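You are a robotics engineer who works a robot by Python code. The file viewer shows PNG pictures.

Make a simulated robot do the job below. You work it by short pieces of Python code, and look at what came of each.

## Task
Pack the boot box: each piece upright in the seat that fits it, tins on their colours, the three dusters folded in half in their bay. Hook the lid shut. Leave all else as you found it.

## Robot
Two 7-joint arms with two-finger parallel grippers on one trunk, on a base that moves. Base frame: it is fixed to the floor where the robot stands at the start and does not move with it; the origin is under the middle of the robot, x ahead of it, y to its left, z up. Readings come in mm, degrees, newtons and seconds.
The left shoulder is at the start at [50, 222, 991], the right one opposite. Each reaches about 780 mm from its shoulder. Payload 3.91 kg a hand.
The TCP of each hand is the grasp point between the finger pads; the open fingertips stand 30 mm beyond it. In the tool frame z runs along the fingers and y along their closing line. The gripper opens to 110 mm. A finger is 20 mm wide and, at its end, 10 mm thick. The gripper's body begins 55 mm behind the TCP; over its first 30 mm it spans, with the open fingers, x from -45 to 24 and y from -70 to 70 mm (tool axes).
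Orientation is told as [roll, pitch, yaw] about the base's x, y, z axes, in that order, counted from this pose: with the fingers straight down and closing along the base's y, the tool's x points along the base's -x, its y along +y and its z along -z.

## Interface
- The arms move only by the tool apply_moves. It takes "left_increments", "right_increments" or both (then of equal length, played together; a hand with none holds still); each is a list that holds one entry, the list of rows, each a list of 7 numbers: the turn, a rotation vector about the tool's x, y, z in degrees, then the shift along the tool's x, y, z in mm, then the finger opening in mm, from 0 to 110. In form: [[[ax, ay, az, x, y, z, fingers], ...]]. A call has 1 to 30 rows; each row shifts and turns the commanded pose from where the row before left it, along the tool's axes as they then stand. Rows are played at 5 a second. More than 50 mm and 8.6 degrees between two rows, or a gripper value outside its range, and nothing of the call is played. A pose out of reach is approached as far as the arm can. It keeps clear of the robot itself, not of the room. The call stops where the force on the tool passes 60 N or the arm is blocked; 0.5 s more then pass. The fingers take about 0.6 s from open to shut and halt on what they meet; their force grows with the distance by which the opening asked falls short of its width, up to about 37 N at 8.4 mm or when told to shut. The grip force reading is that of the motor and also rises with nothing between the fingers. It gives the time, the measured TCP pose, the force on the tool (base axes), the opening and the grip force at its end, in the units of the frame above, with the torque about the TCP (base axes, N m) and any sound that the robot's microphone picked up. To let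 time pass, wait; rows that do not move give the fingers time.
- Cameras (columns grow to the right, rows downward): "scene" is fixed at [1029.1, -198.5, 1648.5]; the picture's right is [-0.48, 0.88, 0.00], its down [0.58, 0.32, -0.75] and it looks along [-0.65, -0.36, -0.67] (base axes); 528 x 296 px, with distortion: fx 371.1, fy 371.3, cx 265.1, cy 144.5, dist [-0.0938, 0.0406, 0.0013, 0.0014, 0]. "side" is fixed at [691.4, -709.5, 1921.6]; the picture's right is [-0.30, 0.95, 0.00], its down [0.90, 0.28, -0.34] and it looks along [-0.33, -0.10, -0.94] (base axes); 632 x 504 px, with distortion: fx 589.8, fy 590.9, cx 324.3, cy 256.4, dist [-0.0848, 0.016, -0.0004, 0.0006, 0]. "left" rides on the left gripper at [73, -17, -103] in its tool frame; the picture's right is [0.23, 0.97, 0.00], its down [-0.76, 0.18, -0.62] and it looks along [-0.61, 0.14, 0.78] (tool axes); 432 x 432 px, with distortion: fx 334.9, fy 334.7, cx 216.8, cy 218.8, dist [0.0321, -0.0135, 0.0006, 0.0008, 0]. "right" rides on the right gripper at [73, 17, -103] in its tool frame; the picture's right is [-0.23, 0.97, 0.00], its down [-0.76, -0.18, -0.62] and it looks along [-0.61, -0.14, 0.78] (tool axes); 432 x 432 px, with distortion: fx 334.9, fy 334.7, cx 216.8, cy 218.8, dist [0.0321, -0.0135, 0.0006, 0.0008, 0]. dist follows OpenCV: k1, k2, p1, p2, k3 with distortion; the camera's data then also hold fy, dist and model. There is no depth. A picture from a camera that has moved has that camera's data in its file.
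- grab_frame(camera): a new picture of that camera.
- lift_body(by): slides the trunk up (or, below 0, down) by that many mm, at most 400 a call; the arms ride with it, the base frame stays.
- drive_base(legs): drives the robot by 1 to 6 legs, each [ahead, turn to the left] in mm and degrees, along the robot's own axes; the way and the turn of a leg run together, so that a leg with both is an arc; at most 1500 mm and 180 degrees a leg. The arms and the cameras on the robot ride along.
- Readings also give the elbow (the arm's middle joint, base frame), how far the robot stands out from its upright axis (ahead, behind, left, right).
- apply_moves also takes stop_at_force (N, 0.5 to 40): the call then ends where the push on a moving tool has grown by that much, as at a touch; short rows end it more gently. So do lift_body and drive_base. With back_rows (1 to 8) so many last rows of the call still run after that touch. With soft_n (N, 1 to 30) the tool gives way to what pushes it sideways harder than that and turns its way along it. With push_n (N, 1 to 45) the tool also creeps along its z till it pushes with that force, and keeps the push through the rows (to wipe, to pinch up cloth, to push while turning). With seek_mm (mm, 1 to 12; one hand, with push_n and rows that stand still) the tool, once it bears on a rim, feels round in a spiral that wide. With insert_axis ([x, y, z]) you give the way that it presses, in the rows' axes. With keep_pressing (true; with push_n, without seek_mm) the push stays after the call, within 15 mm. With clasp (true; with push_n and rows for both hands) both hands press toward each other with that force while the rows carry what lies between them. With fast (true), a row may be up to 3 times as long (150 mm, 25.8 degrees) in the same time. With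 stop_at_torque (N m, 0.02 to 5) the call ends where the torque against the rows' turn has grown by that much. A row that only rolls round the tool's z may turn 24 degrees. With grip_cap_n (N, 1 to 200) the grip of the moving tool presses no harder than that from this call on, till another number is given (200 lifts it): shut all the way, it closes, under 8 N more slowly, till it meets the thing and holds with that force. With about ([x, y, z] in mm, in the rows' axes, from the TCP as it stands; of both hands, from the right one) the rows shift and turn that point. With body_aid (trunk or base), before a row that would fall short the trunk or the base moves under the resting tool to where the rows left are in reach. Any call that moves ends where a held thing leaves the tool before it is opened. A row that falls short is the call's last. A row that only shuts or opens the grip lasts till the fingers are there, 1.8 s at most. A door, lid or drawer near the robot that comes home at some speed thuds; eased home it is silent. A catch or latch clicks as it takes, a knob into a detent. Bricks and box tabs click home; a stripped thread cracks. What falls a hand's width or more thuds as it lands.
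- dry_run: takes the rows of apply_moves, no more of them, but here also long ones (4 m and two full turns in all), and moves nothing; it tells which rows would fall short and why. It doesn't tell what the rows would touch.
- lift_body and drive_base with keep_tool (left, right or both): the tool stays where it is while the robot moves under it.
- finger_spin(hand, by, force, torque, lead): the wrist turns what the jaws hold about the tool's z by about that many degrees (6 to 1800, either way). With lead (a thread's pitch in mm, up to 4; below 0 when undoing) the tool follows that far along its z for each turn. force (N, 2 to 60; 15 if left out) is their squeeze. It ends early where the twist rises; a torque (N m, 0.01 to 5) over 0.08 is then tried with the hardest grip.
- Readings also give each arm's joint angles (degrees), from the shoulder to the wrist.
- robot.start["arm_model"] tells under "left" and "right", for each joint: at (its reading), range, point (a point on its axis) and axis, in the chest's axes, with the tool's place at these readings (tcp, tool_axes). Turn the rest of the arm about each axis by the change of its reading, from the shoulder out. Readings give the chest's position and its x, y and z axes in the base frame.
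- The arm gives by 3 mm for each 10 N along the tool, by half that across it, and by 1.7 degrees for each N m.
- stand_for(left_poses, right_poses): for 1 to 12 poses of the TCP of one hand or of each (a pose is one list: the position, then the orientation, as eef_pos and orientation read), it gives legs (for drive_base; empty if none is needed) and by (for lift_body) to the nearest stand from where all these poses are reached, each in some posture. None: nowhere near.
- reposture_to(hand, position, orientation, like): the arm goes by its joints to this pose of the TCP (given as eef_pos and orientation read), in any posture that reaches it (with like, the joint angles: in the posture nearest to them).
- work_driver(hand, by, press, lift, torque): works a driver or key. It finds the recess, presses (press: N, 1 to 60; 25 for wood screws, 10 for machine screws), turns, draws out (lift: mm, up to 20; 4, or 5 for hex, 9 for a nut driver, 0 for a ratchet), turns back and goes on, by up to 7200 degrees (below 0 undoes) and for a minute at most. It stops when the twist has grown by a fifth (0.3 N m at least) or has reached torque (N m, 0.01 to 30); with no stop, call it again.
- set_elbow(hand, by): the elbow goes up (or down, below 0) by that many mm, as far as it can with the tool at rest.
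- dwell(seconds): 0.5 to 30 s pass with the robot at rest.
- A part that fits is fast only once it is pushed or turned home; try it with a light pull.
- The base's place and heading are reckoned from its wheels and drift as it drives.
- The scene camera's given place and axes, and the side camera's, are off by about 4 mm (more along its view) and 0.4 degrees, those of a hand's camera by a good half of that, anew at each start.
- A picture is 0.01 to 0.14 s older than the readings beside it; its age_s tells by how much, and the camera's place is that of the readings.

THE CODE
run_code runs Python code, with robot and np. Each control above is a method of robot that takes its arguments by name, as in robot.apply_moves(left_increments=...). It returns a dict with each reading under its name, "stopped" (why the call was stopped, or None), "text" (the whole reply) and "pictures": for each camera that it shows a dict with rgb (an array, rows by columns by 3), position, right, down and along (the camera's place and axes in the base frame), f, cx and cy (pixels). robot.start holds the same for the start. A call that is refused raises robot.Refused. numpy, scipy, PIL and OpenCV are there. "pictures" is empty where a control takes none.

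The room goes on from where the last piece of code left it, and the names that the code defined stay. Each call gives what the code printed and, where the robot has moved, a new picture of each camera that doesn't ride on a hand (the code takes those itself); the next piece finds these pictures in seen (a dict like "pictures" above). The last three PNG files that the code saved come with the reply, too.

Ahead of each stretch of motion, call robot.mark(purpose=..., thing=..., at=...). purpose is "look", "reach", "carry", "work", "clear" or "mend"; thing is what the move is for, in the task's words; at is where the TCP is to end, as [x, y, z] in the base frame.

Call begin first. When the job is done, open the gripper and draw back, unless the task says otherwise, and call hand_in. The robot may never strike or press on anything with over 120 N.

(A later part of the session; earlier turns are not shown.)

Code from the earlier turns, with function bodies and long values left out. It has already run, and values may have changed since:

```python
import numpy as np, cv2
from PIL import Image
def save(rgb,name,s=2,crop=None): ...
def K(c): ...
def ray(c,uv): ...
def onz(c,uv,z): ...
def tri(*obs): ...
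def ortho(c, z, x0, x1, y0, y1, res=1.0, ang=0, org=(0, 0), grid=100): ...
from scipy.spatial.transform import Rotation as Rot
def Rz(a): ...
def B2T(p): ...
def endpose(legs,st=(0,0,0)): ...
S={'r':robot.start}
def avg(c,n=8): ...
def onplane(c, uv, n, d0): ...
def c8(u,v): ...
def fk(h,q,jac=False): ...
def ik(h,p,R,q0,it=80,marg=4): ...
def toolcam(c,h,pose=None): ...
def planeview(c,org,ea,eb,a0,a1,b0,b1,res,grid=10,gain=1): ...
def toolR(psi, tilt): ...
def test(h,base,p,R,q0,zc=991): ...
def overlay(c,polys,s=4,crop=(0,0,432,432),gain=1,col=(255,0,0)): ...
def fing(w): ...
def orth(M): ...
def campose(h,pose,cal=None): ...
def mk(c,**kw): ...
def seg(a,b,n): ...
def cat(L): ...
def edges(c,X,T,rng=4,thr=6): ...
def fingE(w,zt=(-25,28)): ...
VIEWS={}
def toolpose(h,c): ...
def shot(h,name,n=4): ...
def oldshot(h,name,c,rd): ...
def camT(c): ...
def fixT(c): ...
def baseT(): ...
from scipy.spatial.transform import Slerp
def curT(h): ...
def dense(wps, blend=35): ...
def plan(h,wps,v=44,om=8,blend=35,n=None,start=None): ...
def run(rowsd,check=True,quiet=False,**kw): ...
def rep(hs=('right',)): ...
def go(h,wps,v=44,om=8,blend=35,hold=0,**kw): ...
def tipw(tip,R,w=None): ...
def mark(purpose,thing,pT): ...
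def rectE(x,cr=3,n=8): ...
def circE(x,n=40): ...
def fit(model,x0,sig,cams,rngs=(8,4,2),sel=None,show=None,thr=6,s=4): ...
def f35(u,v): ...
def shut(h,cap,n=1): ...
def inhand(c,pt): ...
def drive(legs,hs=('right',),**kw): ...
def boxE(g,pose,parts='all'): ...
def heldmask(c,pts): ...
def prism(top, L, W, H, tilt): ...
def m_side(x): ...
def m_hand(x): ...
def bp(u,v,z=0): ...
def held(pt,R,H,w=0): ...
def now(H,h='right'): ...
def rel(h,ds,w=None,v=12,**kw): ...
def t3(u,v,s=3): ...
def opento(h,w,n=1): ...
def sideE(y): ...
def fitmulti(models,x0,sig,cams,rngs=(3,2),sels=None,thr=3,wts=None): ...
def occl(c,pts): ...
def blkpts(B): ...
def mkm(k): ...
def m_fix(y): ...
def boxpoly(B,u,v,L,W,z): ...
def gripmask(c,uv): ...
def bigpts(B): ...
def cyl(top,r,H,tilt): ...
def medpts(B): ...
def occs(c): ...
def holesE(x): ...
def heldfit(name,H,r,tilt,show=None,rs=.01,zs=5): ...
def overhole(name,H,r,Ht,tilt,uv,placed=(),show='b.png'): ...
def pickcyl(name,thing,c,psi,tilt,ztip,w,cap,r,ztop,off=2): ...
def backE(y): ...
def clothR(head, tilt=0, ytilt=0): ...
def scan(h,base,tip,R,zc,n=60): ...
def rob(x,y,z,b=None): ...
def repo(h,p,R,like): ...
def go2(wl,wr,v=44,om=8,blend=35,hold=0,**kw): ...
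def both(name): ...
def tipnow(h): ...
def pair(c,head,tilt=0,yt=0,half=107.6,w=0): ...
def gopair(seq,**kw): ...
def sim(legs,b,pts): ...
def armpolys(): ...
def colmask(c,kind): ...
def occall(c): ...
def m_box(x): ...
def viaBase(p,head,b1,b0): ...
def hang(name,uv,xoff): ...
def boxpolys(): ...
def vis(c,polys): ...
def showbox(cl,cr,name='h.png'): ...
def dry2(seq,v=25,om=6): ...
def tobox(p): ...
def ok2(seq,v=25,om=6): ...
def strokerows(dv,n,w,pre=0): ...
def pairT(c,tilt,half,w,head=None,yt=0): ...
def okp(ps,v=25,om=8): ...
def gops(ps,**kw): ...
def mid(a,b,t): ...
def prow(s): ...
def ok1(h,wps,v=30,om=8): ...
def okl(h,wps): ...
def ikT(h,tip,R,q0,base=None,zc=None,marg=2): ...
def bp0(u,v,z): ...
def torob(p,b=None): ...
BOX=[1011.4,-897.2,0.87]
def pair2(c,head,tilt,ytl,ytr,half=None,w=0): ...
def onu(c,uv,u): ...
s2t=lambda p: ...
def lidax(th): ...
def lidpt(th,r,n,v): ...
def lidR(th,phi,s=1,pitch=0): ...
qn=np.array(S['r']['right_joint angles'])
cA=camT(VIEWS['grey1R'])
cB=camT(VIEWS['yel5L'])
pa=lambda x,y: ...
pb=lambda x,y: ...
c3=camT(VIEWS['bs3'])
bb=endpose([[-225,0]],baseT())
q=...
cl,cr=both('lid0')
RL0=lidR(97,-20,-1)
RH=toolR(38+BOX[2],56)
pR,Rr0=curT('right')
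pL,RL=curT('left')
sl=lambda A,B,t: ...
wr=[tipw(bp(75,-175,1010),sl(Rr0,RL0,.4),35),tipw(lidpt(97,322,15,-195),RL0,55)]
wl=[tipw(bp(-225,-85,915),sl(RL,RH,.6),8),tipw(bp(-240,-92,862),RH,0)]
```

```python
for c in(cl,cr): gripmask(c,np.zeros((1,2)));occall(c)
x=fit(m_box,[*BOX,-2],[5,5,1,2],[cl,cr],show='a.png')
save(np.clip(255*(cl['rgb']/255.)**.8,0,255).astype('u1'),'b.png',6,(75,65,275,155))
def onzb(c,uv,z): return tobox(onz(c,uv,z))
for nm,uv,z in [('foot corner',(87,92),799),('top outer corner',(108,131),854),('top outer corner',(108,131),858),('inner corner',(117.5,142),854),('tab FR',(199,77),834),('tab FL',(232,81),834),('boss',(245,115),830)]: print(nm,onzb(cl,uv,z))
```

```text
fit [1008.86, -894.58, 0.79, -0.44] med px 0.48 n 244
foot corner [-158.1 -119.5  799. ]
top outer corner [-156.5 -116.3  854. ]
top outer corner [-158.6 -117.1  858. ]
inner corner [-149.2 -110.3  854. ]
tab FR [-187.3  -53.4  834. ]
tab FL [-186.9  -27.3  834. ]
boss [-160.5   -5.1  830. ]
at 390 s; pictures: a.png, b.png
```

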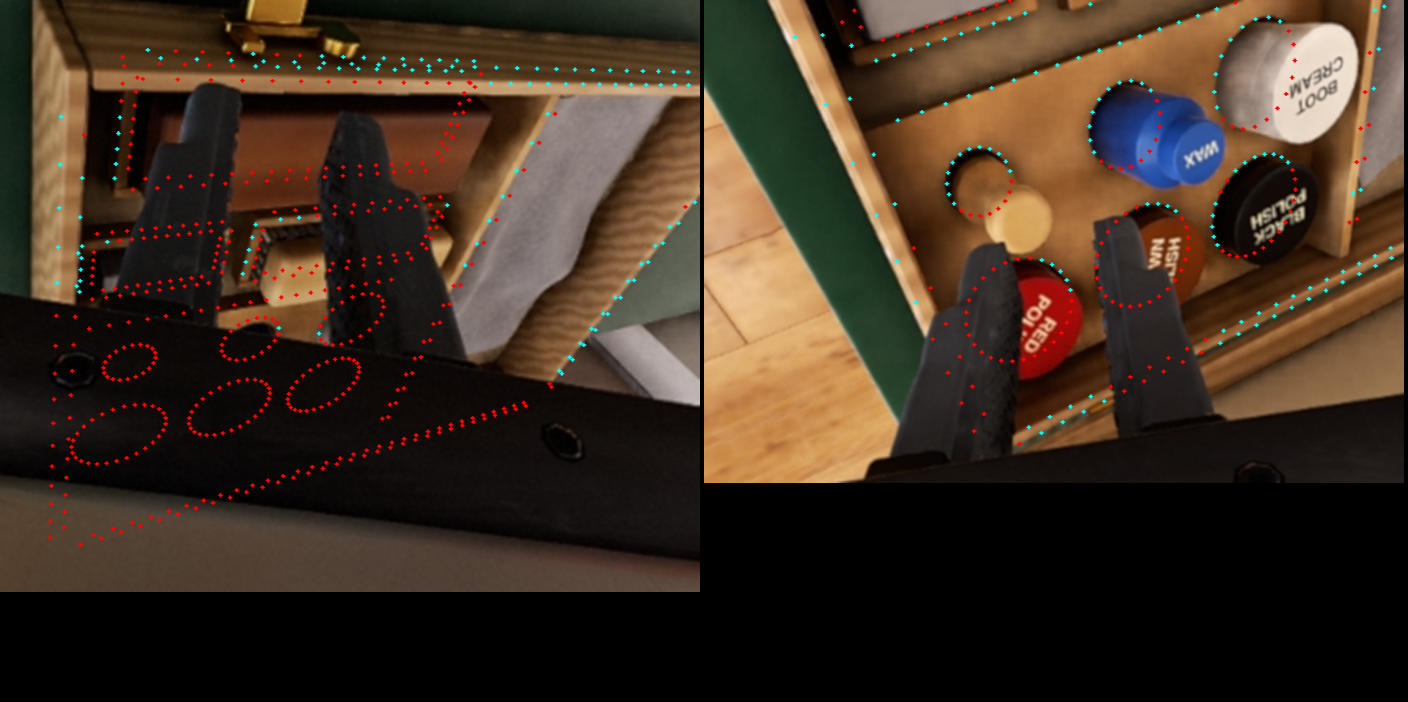

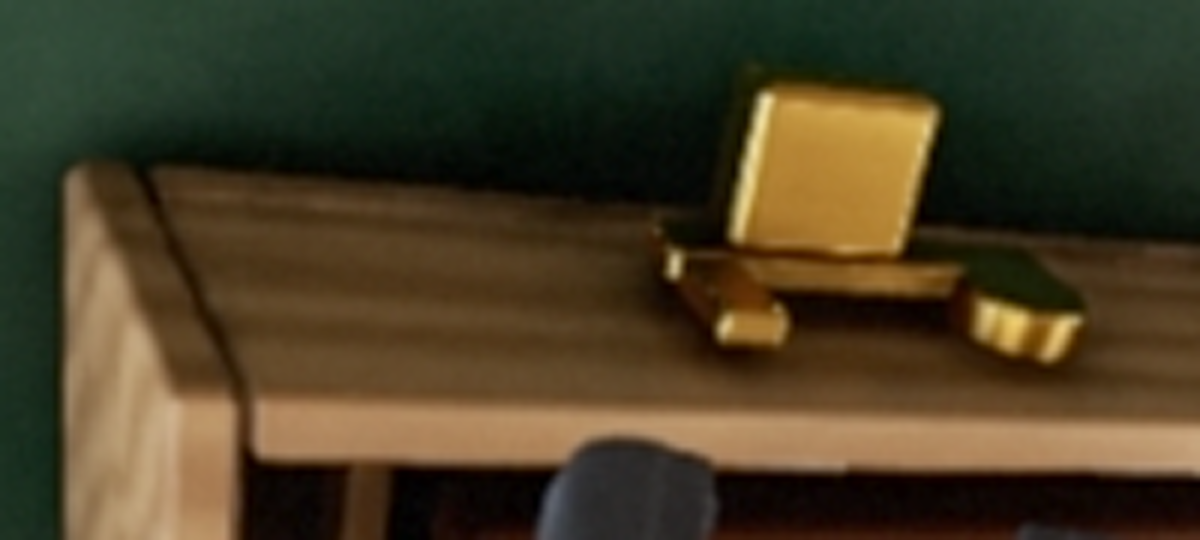

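```python
print('boss',onu(cl,(244.5,112),-168),'wall',onzb(cr,(40.5,0),858),onzb(cr,(136.5,205),858))
mark('reach','lid',lidpt(97,332,15,-223))
r=go2(wl,wr,v=40,om=8.3,blend=40)
cl,cr=both('lid1')
```

```text
boss [-168.   -14.7  841.9] wall [ -39.  -123.3  858. ] [  77.6 -122.8  858. ]
t 394.6 stopped: None base [  632.4 -1538.2    74.8] zc 1158.5
  left tip [ 772.8 -993.4  861.8] psi 39.0 tilt 56.0 F [0.9 1.1 2.2] w 0.0 28.7 elb [  394. -1136.  1146.] q [  90.   26. -124.   97.    6.  -31.  -80.]
  right tip [ 1232.  -1089.2  1172.8] psi -107.8 tilt 70.3 F [-4.  -3.5 -2.7] w 55.9 0.0 elb [ 1158. -1552.  1147.] q [ 72.  78. -51.  82. 108. -44. -17.]
  > stops so far: 1
at 395 s; pictures: scene, side, h.png
```

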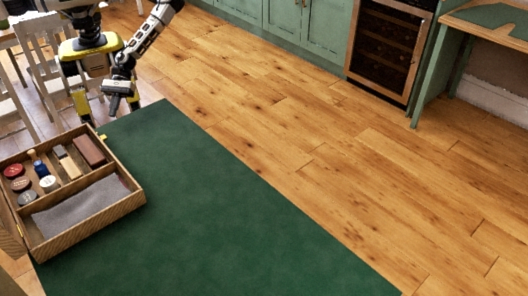

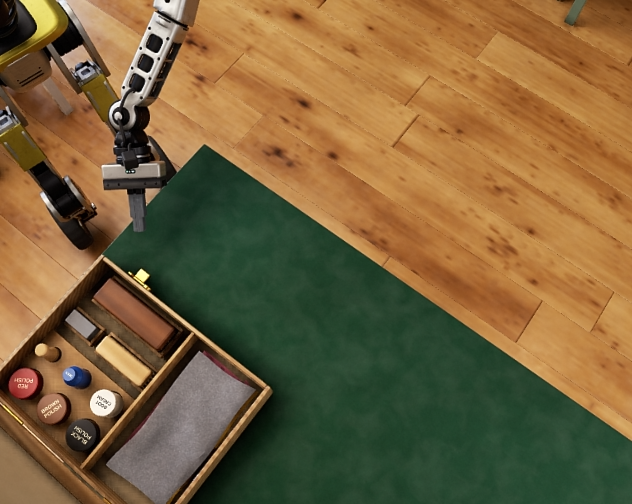

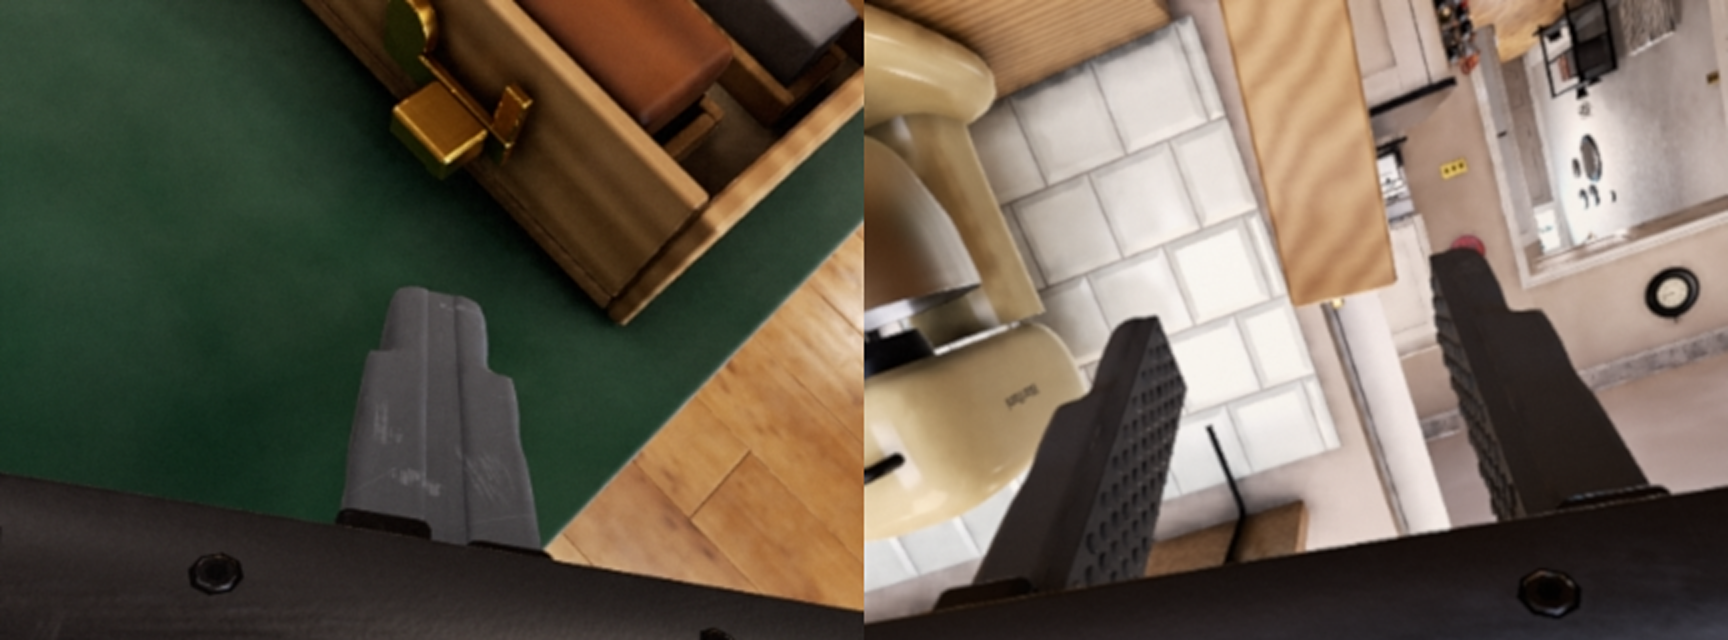

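```python
def onv(c,uv,v):
    o,d=ray(c,uv);n=Rz(BOX[2])[:,1];p0=bp(0,v,0);return tobox(o+d*((p0-o)@n)/(d@n))
for v_ in(-121.5,-124):
    Q=[onv(cr,uv,v_) for uv in [(214.3,152.5),(265.7,141.5),(179,1),(238.5,1)]];print(v_,Q)
    print(' depth',np.linalg.norm(Q[0]-Q[1]),'ang',[np.degrees(np.arctan2(a[2]-b[2],-(a[0]-b[0]))) for a,b in((Q[0],Q[2]),(Q[1],Q[3]))],'r',np.linalg.norm((Q[1]-[164,v_,858])),np.degrees(np.arctan2(Q[1][2]-858,164-Q[1][0])))
save(cr['rgb'],'a.png',6,(170,90,300,180));save(np.clip(255*(cl['rgb']/255.)**.75,0,255).astype('u1'),'b.png',8,(170,0,290,110))
c0=camT(VIEWS['lid0L'])
# hinge barrel from the right camera
c9=camT(VIEWS['grey5R']);c8=camT(VIEWS['grey4R'])
print(onzb(c9,((1512-864)/2,297/2),858),onzb(c9,((1435-864)/2,332/2),858),tobox(tri((c9,((1513-864)/2,297/2)),(c8,((1610-864)/2,408/2)))[0]))
```

```text
-121.5 [array([ 225.9, -121.5, 1175.4]), array([ 193.2, -121.5, 1179.3]), array([ 217.1, -121.5, 1090.3]), array([ 185.9, -121.5, 1101.8])]
 depth 32.931747600150224 ang [np.float64(95.90384404527504), np.float64(95.38101603905939)] r 322.62413114954677 95.19282105647908
-124 [array([ 225.6, -124. , 1175.1]), array([ 193.2, -124. , 1179. ]), array([ 216.9, -124. , 1091. ]), array([ 186.1, -124. , 1102.4])]
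 depth 32.63387810236475 ang [np.float64(95.9061411137705), np.float64(95.29557470035797)] r 322.3253635691737 95.1976475909241
[164.9 242.7 858. ] [164.7 206.4 858. ] [161.9 239.2 862.9]
at 395 s; pictures: a.png, b.png
```

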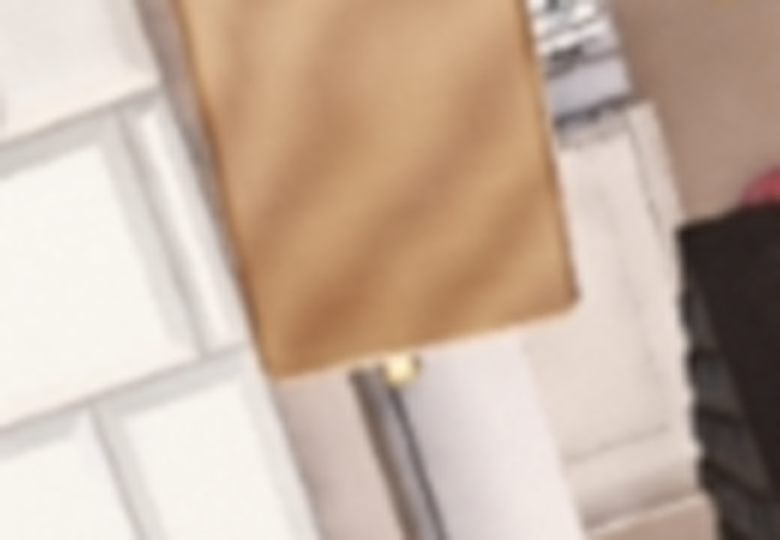

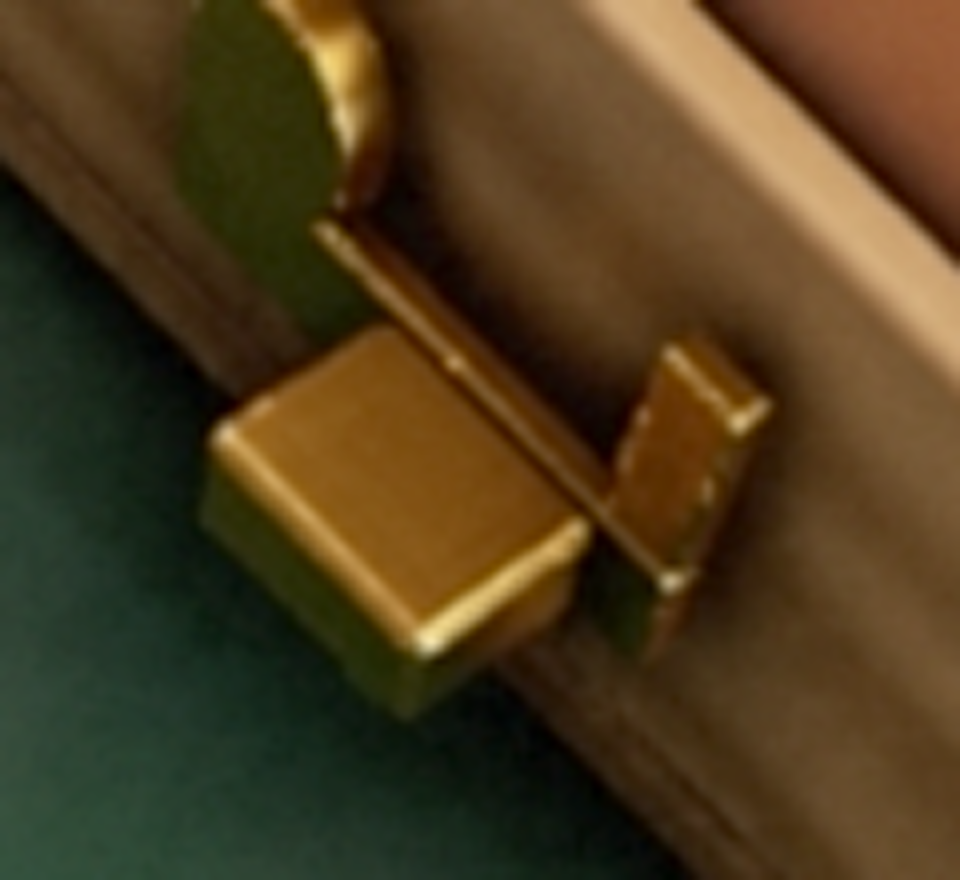

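```python
HG_=np.array([163.5,0,859.])
def lidpose(th,phi,p,d,w,r=292,vs=-122):
    R=lidR(th,phi,-1,p);en=Rz(BOX[2])@lidax(th)[1];yu=R[:,1]*np.sign(R[:,1]@en)
    return tipw(lidpt(th,r,0,vs)+d*R[:,2]+w/2*yu,R,w)
Rq=lidR(95.3,-20,-1)
mark('reach','lid',lidpt(95.3,298,16.5,-136))
r=go('right',[tipw(lidpt(95.3,305,16.5,-150),Rq,54),tipw(lidpt(95.3,287,16.5,-107),Rq,48)],v=20,om=4,blend=15)
cr=camT(shot('right','lid2'));save(cr['rgb'],'h.png',2,(0,0,432,320))
arc=lambda a,b,n:np.linspace(a,b,n)
P1=[lidpose(t,np.interp(t,[45,95],[-14,-20]),np.interp(t,[45,70],[6,0]),15,np.interp(t,[45,70],[44,40])) for t in arc(94,45,11)]
P2=[lidpose(t,np.interp(t,[8,45],[0,-14]),np.interp(t,[8,45],[35,6]),np.interp(t,[8,45],[14,15]),np.interp(t,[8,45],[66,44])) for t in arc(41,5,10)]
print(ok1('right',P1+P2,30,7))
```

```text
t 396.9 stopped: None base [  632.4 -1538.2    74.8] zc 1152.8
  right tip [ 1219.9 -1001.6  1143. ] psi -102.7 tilt 69.7 F [-1.6 -2.7 -1.4] w 48.8 0.0 elb [ 1145. -1467.  1125.] q [ 75.  62. -52.  68.  96. -44. -18.]
  > stops so far: 1
20 every row is in reach
at 397 s; pictures: scene, side, h.png
```

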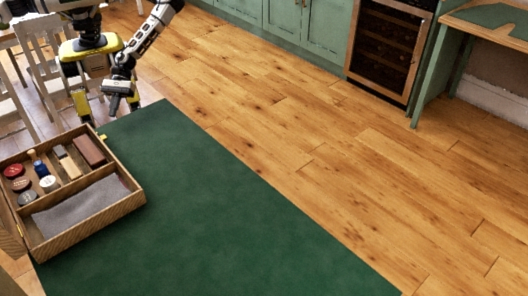

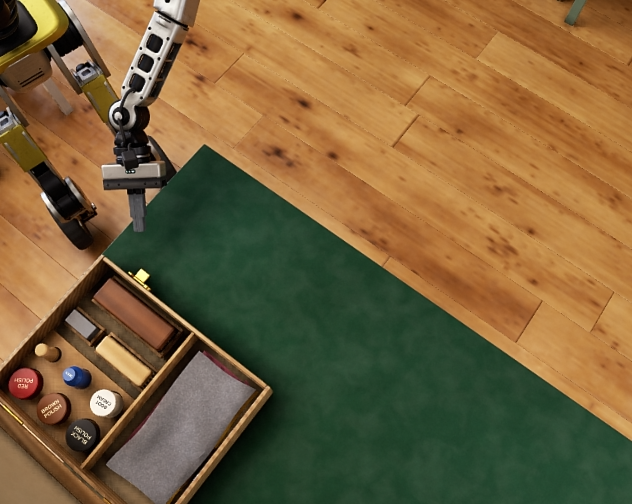

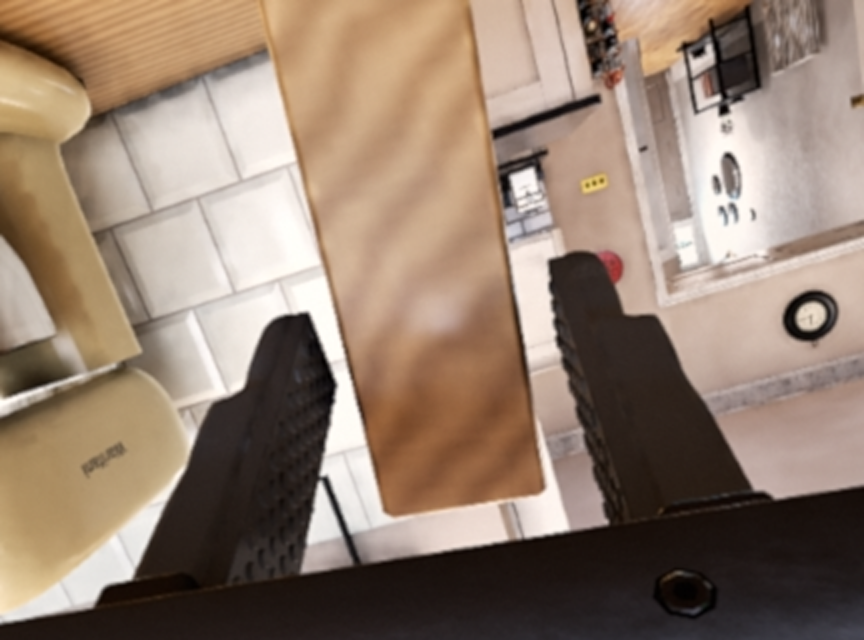

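```python
c1=camT(VIEWS['lid1R'])
for a_,b_ in [((214.3,152.5),(193,257.5)),((265.7,141.5),(272,246))]:
    X,e=tri((c1,a_),(cr,b_));print(tobox(X),e)
mark('work','lid',P1[-1][0])
r=go('right',P1,v=22,om=5,blend=8)
cr=camT(shot('right','lid3'));save(cr['rgb'],'h.png',2,(0,0,432,320))
```

```text
[ 225.4 -125.5 1175. ] [0.0, 0.0]
[ 193.3 -124.9 1178.9] [0.0, 0.0]
t 400.2 stopped: None base [  632.4 -1538.2    74.8] zc 1152.7
  right tip [  987.1 -1001.5  1076.5] psi -18.7 tilt 75.9 F [-0.1 -5.5 -0.5] w 42.9 0.4 elb [ 1133. -1448.  1090.] q [ 67.  56. -67. 114.  17. -49.  20.]
  > stops so far: 1
at 400 s; pictures: scene, side, h.png
```

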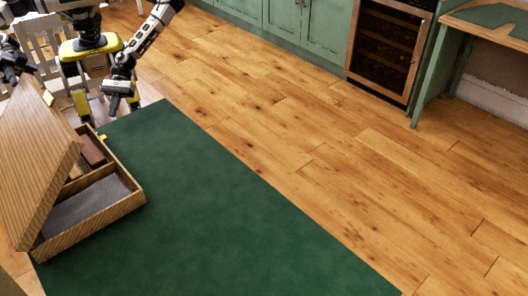

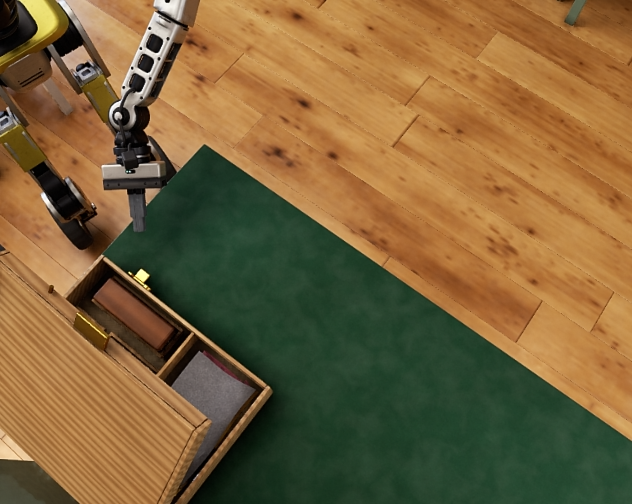

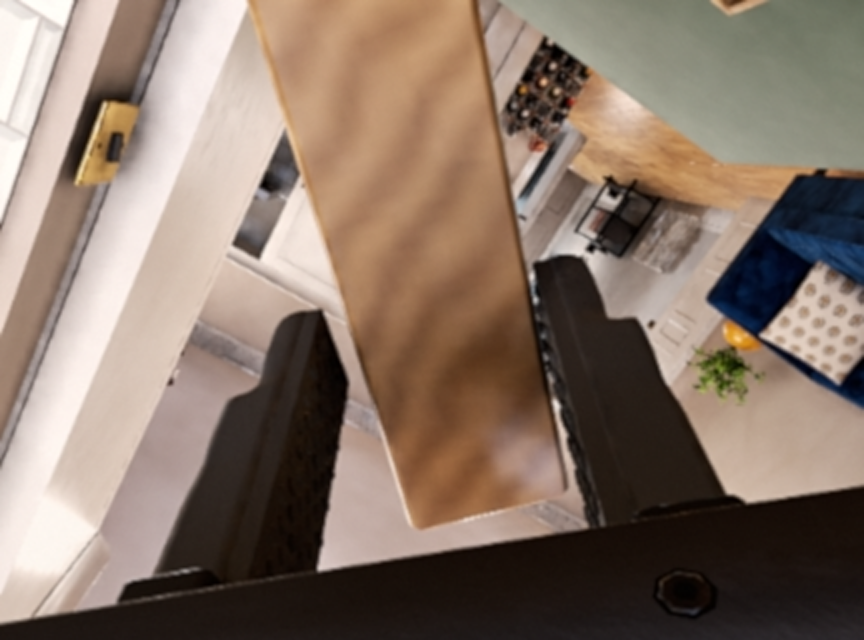

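```python
P2=[lidpose(t,np.interp(t,[8,45],[0,-14]),np.interp(t,[8,45],[36,6]),np.interp(t,[8,45],[14,16]),np.interp(t,[8,45],[68,44]),vs=-123.5) for t in arc(41,4.5,10)]
mark('work','lid',P2[-1][0])
r=go('right',P2,v=20,om=6,blend=8)
cl,cr=both('lid4')
```

```text
t 403.2 stopped: None base [  632.5 -1538.3    74.8] zc 1152.1
  right tip [ 887.7 -991.   900.4] psi 0.8 tilt 54.0 F [-2.2 -4.7 -4.6] w 66.2 1.9 elb [ 1094. -1377.  1081.] q [ 73.  41. -91. 102.  26. -47. -18.]
  > stops so far: 1
at 403 s; pictures: scene, side, h.png
```

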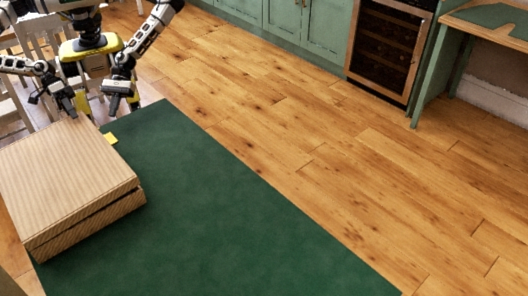

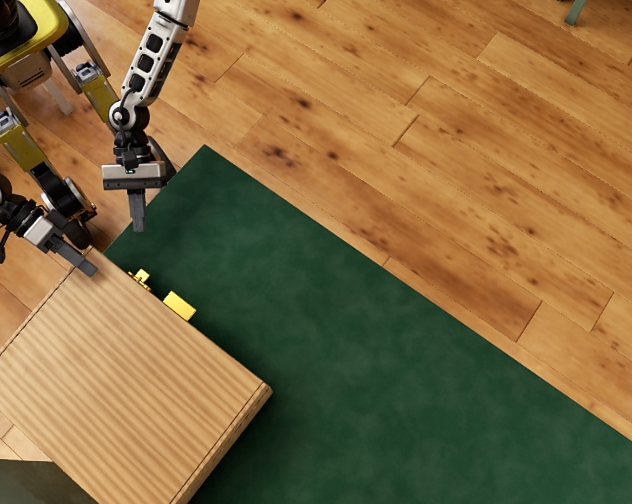

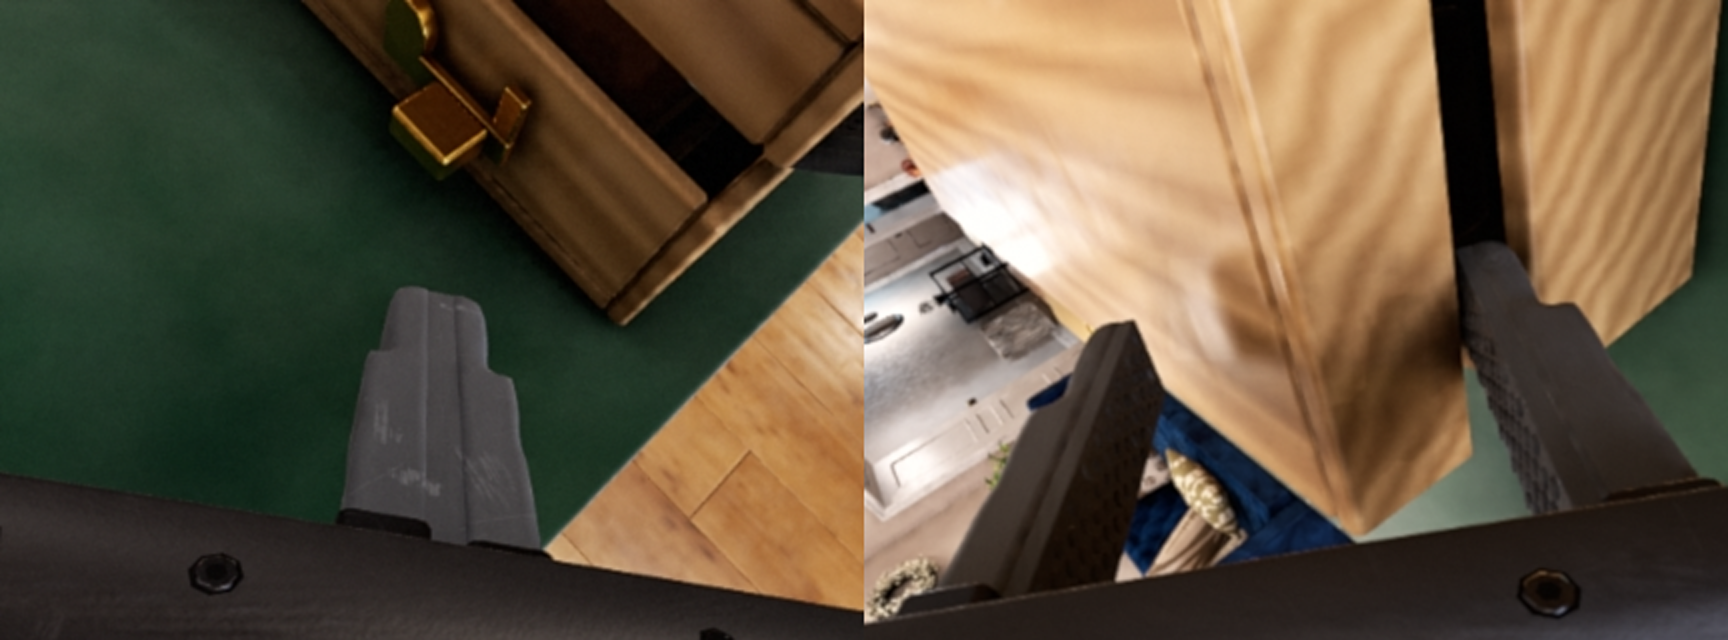

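```python
def fingerpolys(h,sides=(1,-1)):
    p,R=curT(h);w=S['r'][h+'_width'];out=[]
    for s in sides:
        for x_ in(-10,10): out.append(np.array([p+R@[x_,s*y_,z_] for y_,z_ in[(w/2,-10),(w/2,30),(w/2+10,30),(w/2+10,3)]]))
        out.append(np.array([p+R@[x_,s*w/2,30] for x_ in(-10,10)]))
    return out
def line(a,b,n=20): return np.array([np.array(a)*(1-t)+np.array(b)*t for t in np.linspace(0,1,n)])
th=4.5
M=[line(lidpt(th,200,0,-123.5),lidpt(th,322,0,-123.5)),line(lidpt(th,200,33,-123.5),lidpt(th,322,33,-123.5)),line(lidpt(th,322,0,-123.5),lidpt(th,322,33,-123.5)),line(lidpt(th,322,0,-123.5),lidpt(th,322,0,20)),
   line(bp(-40,-123.5,858),bp(-158.5,-123.5,858)),line(bp(-40,-123.5,799),bp(-158.5,-123.5,799)),line(bp(-158.5,-123.5,799),bp(-158.5,-123.5,858)),line(bp(-158.5,-123.5,858),bp(-158.5,20,858))]
Image.fromarray(overlay(cr,vis(cr,M+fingerpolys('right')),4,(180,0,432,290),col=(0,255,255))).save('a.png')
Image.fromarray(overlay(cl,vis(cl,M+fingerpolys('right')),5,(230,0,432,180),gain=1.5,col=(0,255,255))).save('b.png')
```

```text
at 403 s; pictures: a.png, b.png
```

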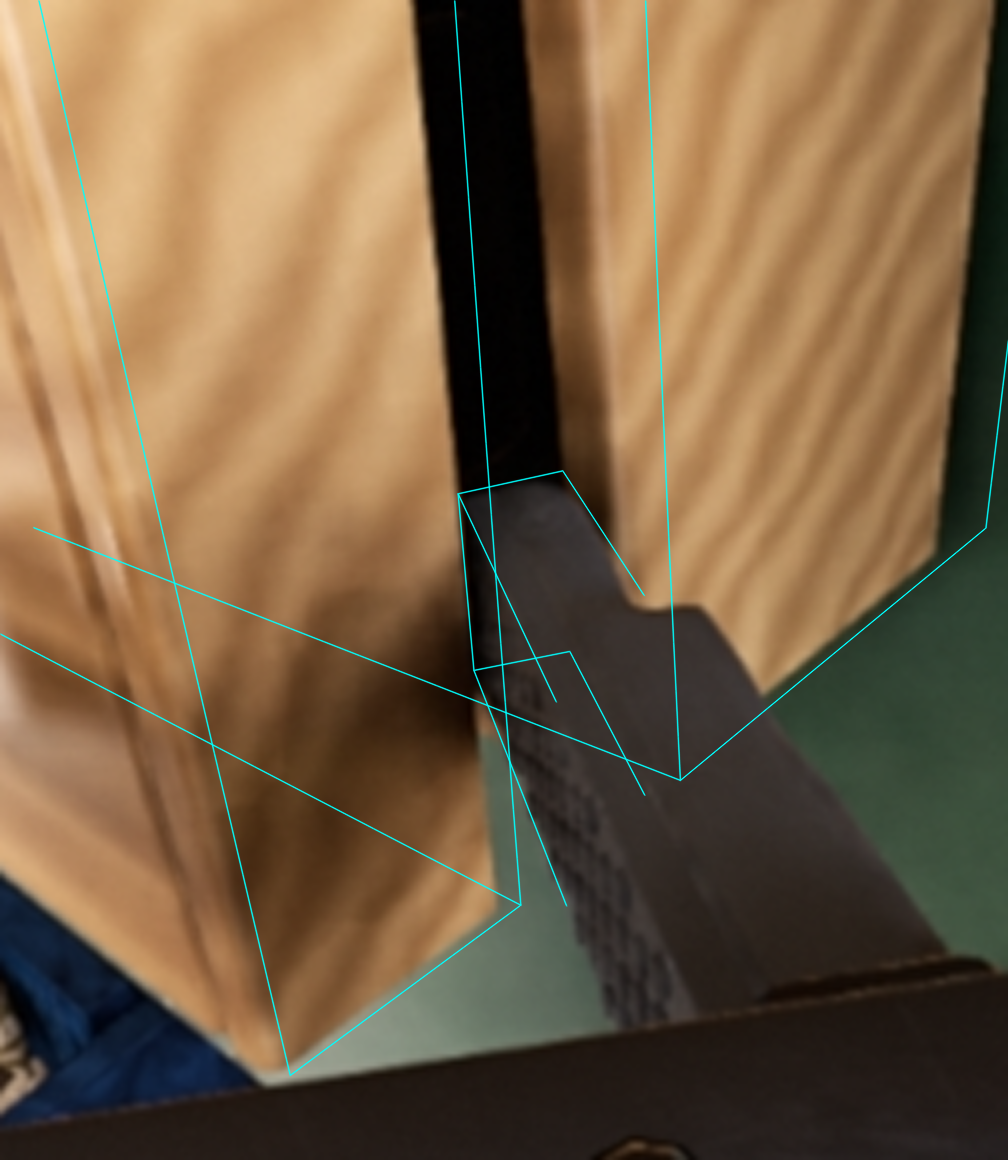

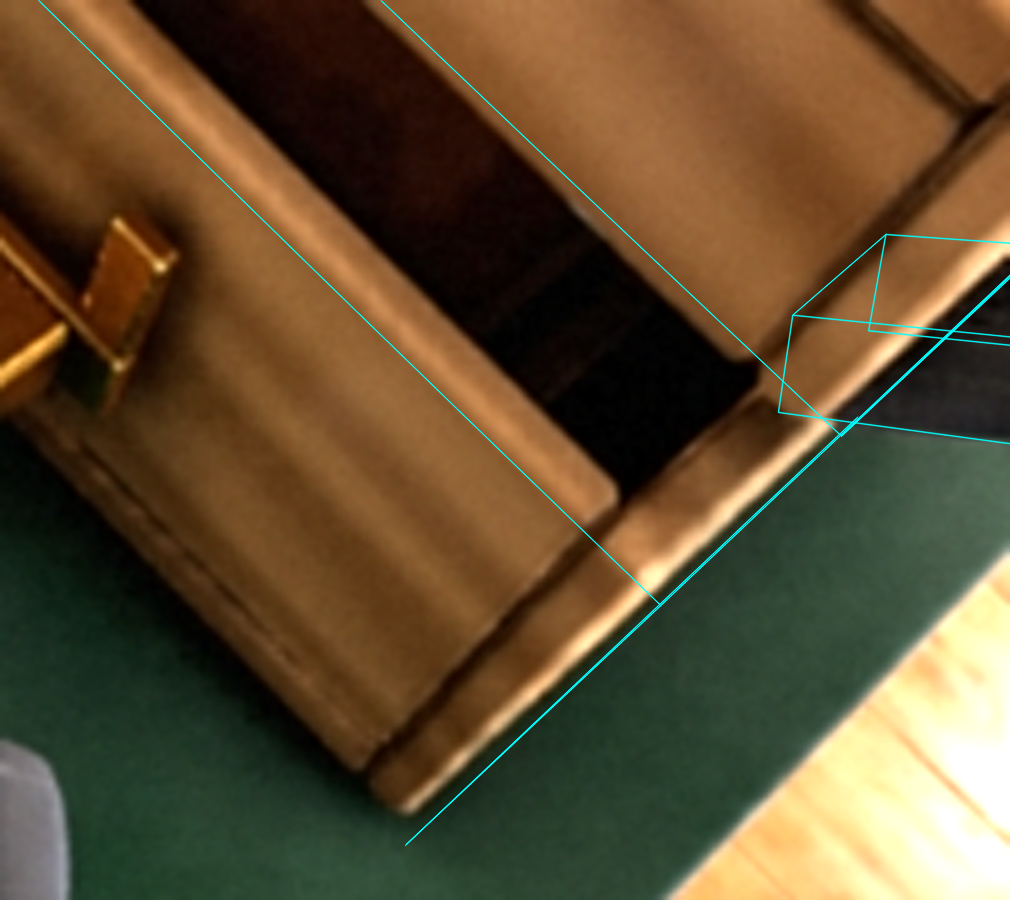

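```python
p,R=curT('right');w=S['r']['right_width'];yu=R[:,1]*np.sign(R[2,1]);A0=p+30*R[:,2]-w/2*yu;a0=tobox(A0);print(a0)
toA=lambda v_,z_:(p+bp(a0[0],v_,z_)-A0,R,68)
mark('work','lid',toA(-126,851)[0])
r=go('right',[toA(-115.5,865.6),toA(-120.5,858.5),toA(-126,851)],v=2.6,om=4,blend=2,hold=1)
cl,cr=both('lid5')
```

```text
[-127.2 -111.4  873.7]
t 406.2 stopped: None base [  631.4 -1538.8    74.8] zc 1152.2
  right tip [ 886.7 -994.6  899.4] psi 1.4 tilt 57.8 F [-2.8 14.5 22.9] w 64.0 0.1 elb [ 1096. -1386.  1069.] q [ 69.  42. -90. 103.  18. -46. -15.]
  > stops so far: 1
at 406 s; pictures: scene, side, h.png
```

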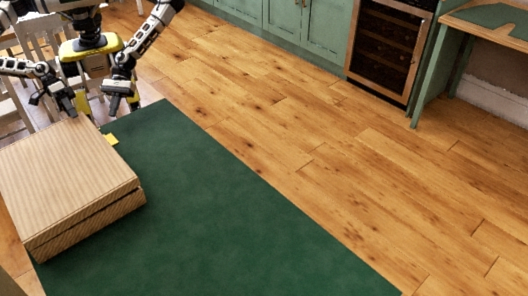

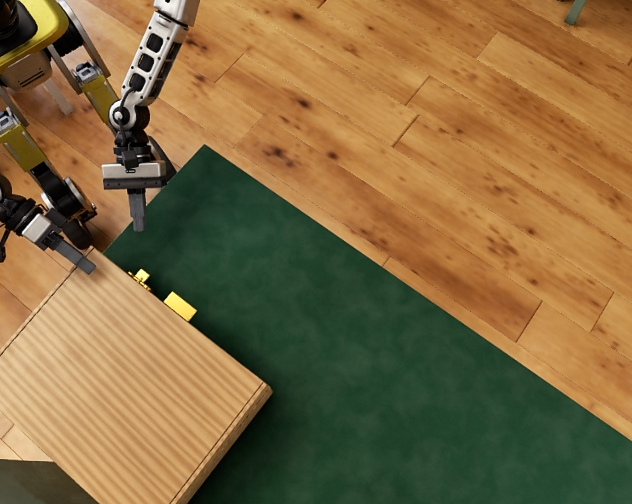

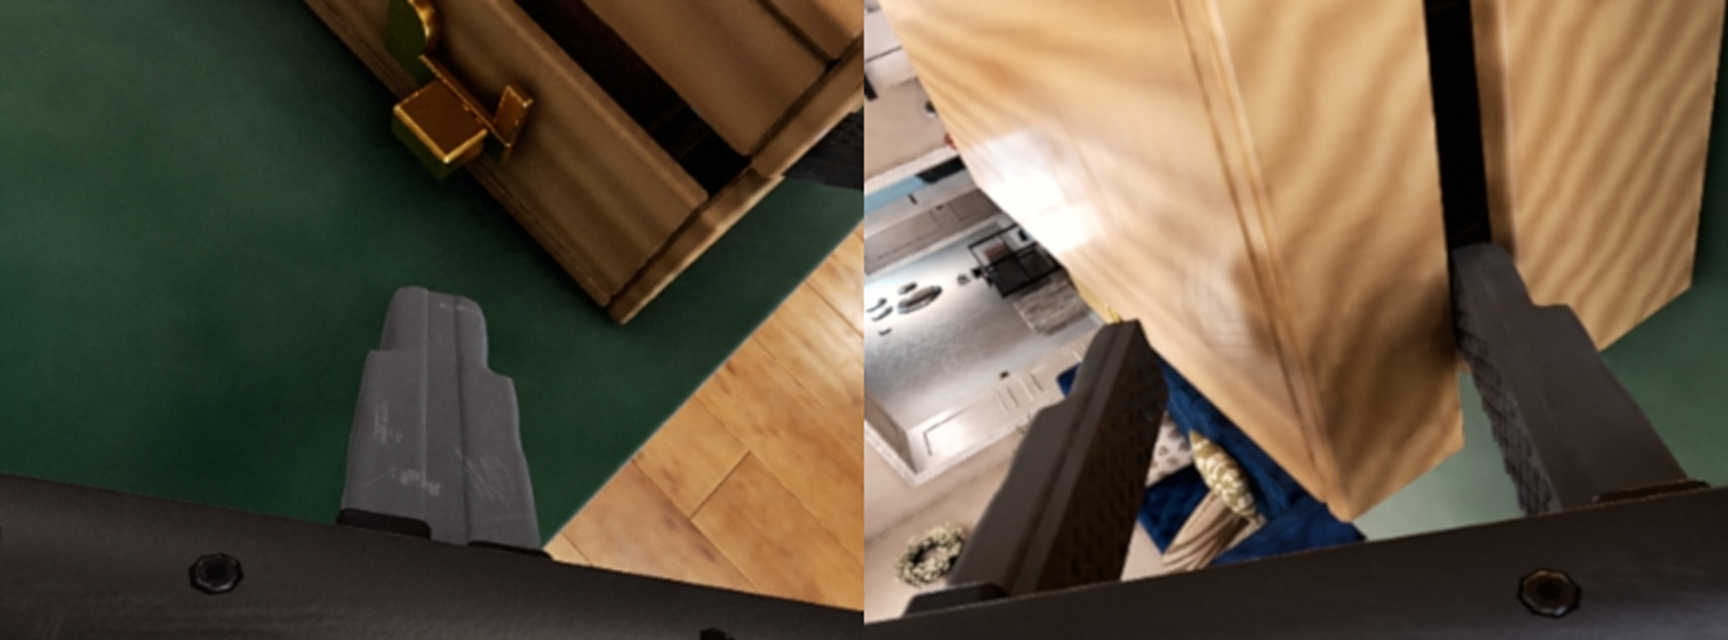

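```python
def Apt():
    p,R=curT('right');w=S['r']['right_width'];yu=R[:,1]*np.sign(R[2,1]);A=p+30*R[:,2]-w/2*yu
    return tobox(A),tobox(A-10*yu)
print(Apt(),B2T(S['r']['right_wrist_torque']))
M2=[line(bp(-40,v_,z_),bp(-158.5,v_,z_)) for v_,z_ in[(-120.5,858.7),(-113,858.7),(-120.5,799)]]
Image.fromarray(overlay(cr,vis(cr,M2+fingerpolys('right')),6,(270,60,400,200),col=(0,255,255))).save('a.png')
print(S['r']['text'][-400:])
```

```text
(array([-127.8, -112.6,  872.4]), array([-128.3, -117.9,  864. ])) [ 1.2 -0.2 -0. ]
, 18.0, -46.2, -15.1]
right_elbow: [576.0, -1670.0, 1069.0]
right joints allow a turn about the tool's z of: [260.0, -210.0]
trunk travel left (down, up): [-394.0, 88.0]
robot x, y, heading: [87.6, -1661.1, 55.5]
stands out: [620.0, 290.0, 410.0, 470.0]
chest position: [87.3, -1661.0, 1152.2]
chest axes: [[0.5678, 0.8232, 0.001], [-0.8232, 0.5678, -0.0009], [-0.0013, -0.0003, 1.0]]
stops so far: 1
at 406 s; pictures: a.png
```

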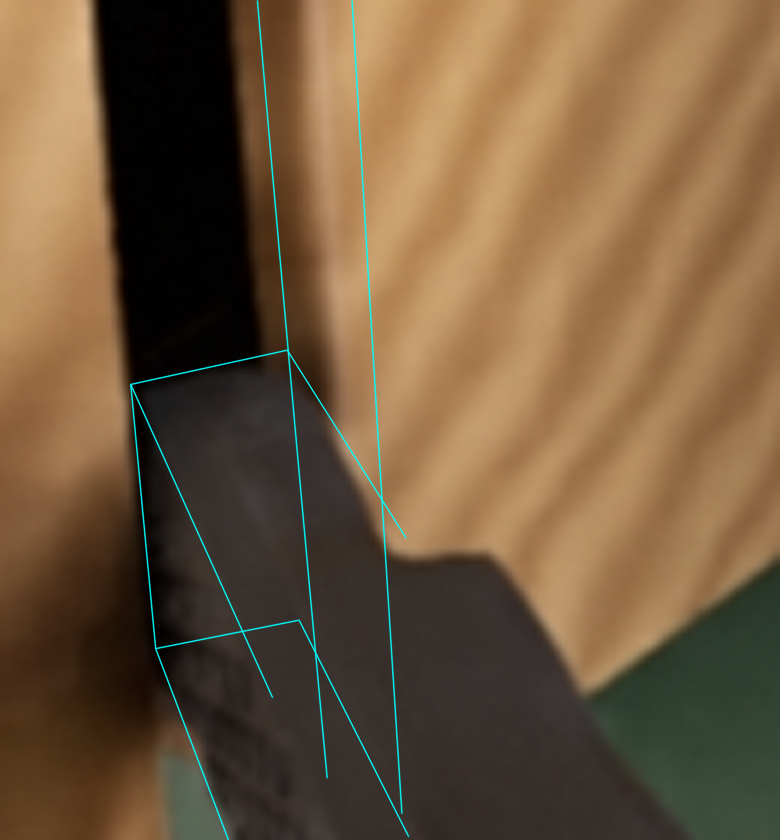

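```python
Rc0=lidR(4.5,0,-1,36)
def vzrows(pts,w):
    out=[]
    for a_,b_,n in pts:
        d=Rc0.T@(Rz(BOX[2])@[0,(b_[0]-a_[0])/n,(b_[1]-a_[1])/n]);out+=[[0,0,0,*map(float,d),w]]*n
    return out
mark('work','lid',toA(-127,851)[0])
r=run({'right':vzrows([((-126,851),(-116,870),3),((-116,870),(-119,869.5),2)],68)+[[0]*6+[68]]},check=False)
print(Apt())
cr=camT(shot('right','lid6'));save(cr['rgb'],'h.png',3,(180,0,432,290))
```

```text
t 407.5 stopped: None base [  632.5 -1538.2    74.8] zc 1151.9
  right tip [ 887.5 -998.6  895.7] psi 0.7 tilt 54.0 F [-3.2 -0.6 -2.9] w 68.5 0.8 elb [ 1095. -1382.  1077.] q [ 71.  42. -90. 103.  24. -48. -18.]
  > stops so far: 1
(array([-127.5, -119.7,  868.1]), array([-128.1, -125.6,  860. ]))
at 408 s; pictures: scene, side, h.png
```

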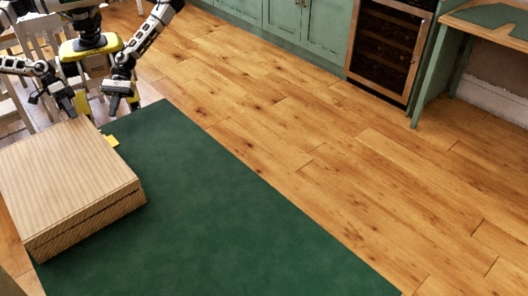

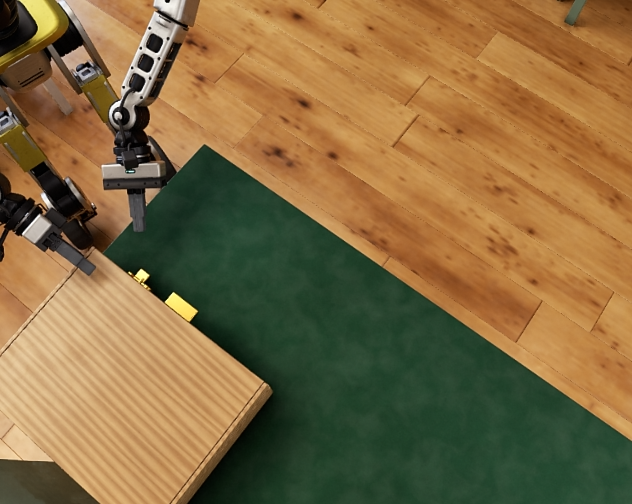

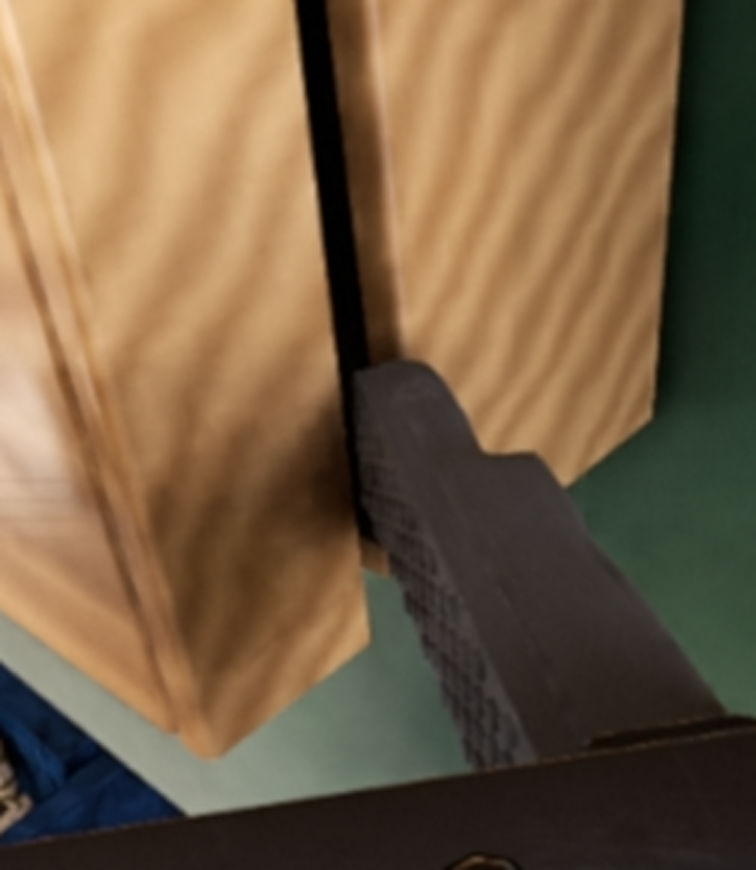

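```python
r=run({'right':vzrows([((0,0),(-5,-8),5),((-5,-8),(-9,-14),3)],68)+[[0]*6+[68]]},check=False)
print(Apt())
cl,cr=both('lid7')
```

```text
t 409.5 stopped: None base [  632.4 -1538.2    74.8] zc 1152.1
  right tip [  888.  -1007.4   883.1] psi 0.7 tilt 54.1 F [-1.3 -2.6 -1.3] w 68.1 0.2 elb [ 1098. -1388.  1069.] q [ 69.  42. -90. 104.  21. -48. -16.]
  > stops so far: 1
(array([-127.2, -128.3,  855.6]), array([-127.8, -134.2,  847.6]))
at 410 s; pictures: scene, side, h.png
```

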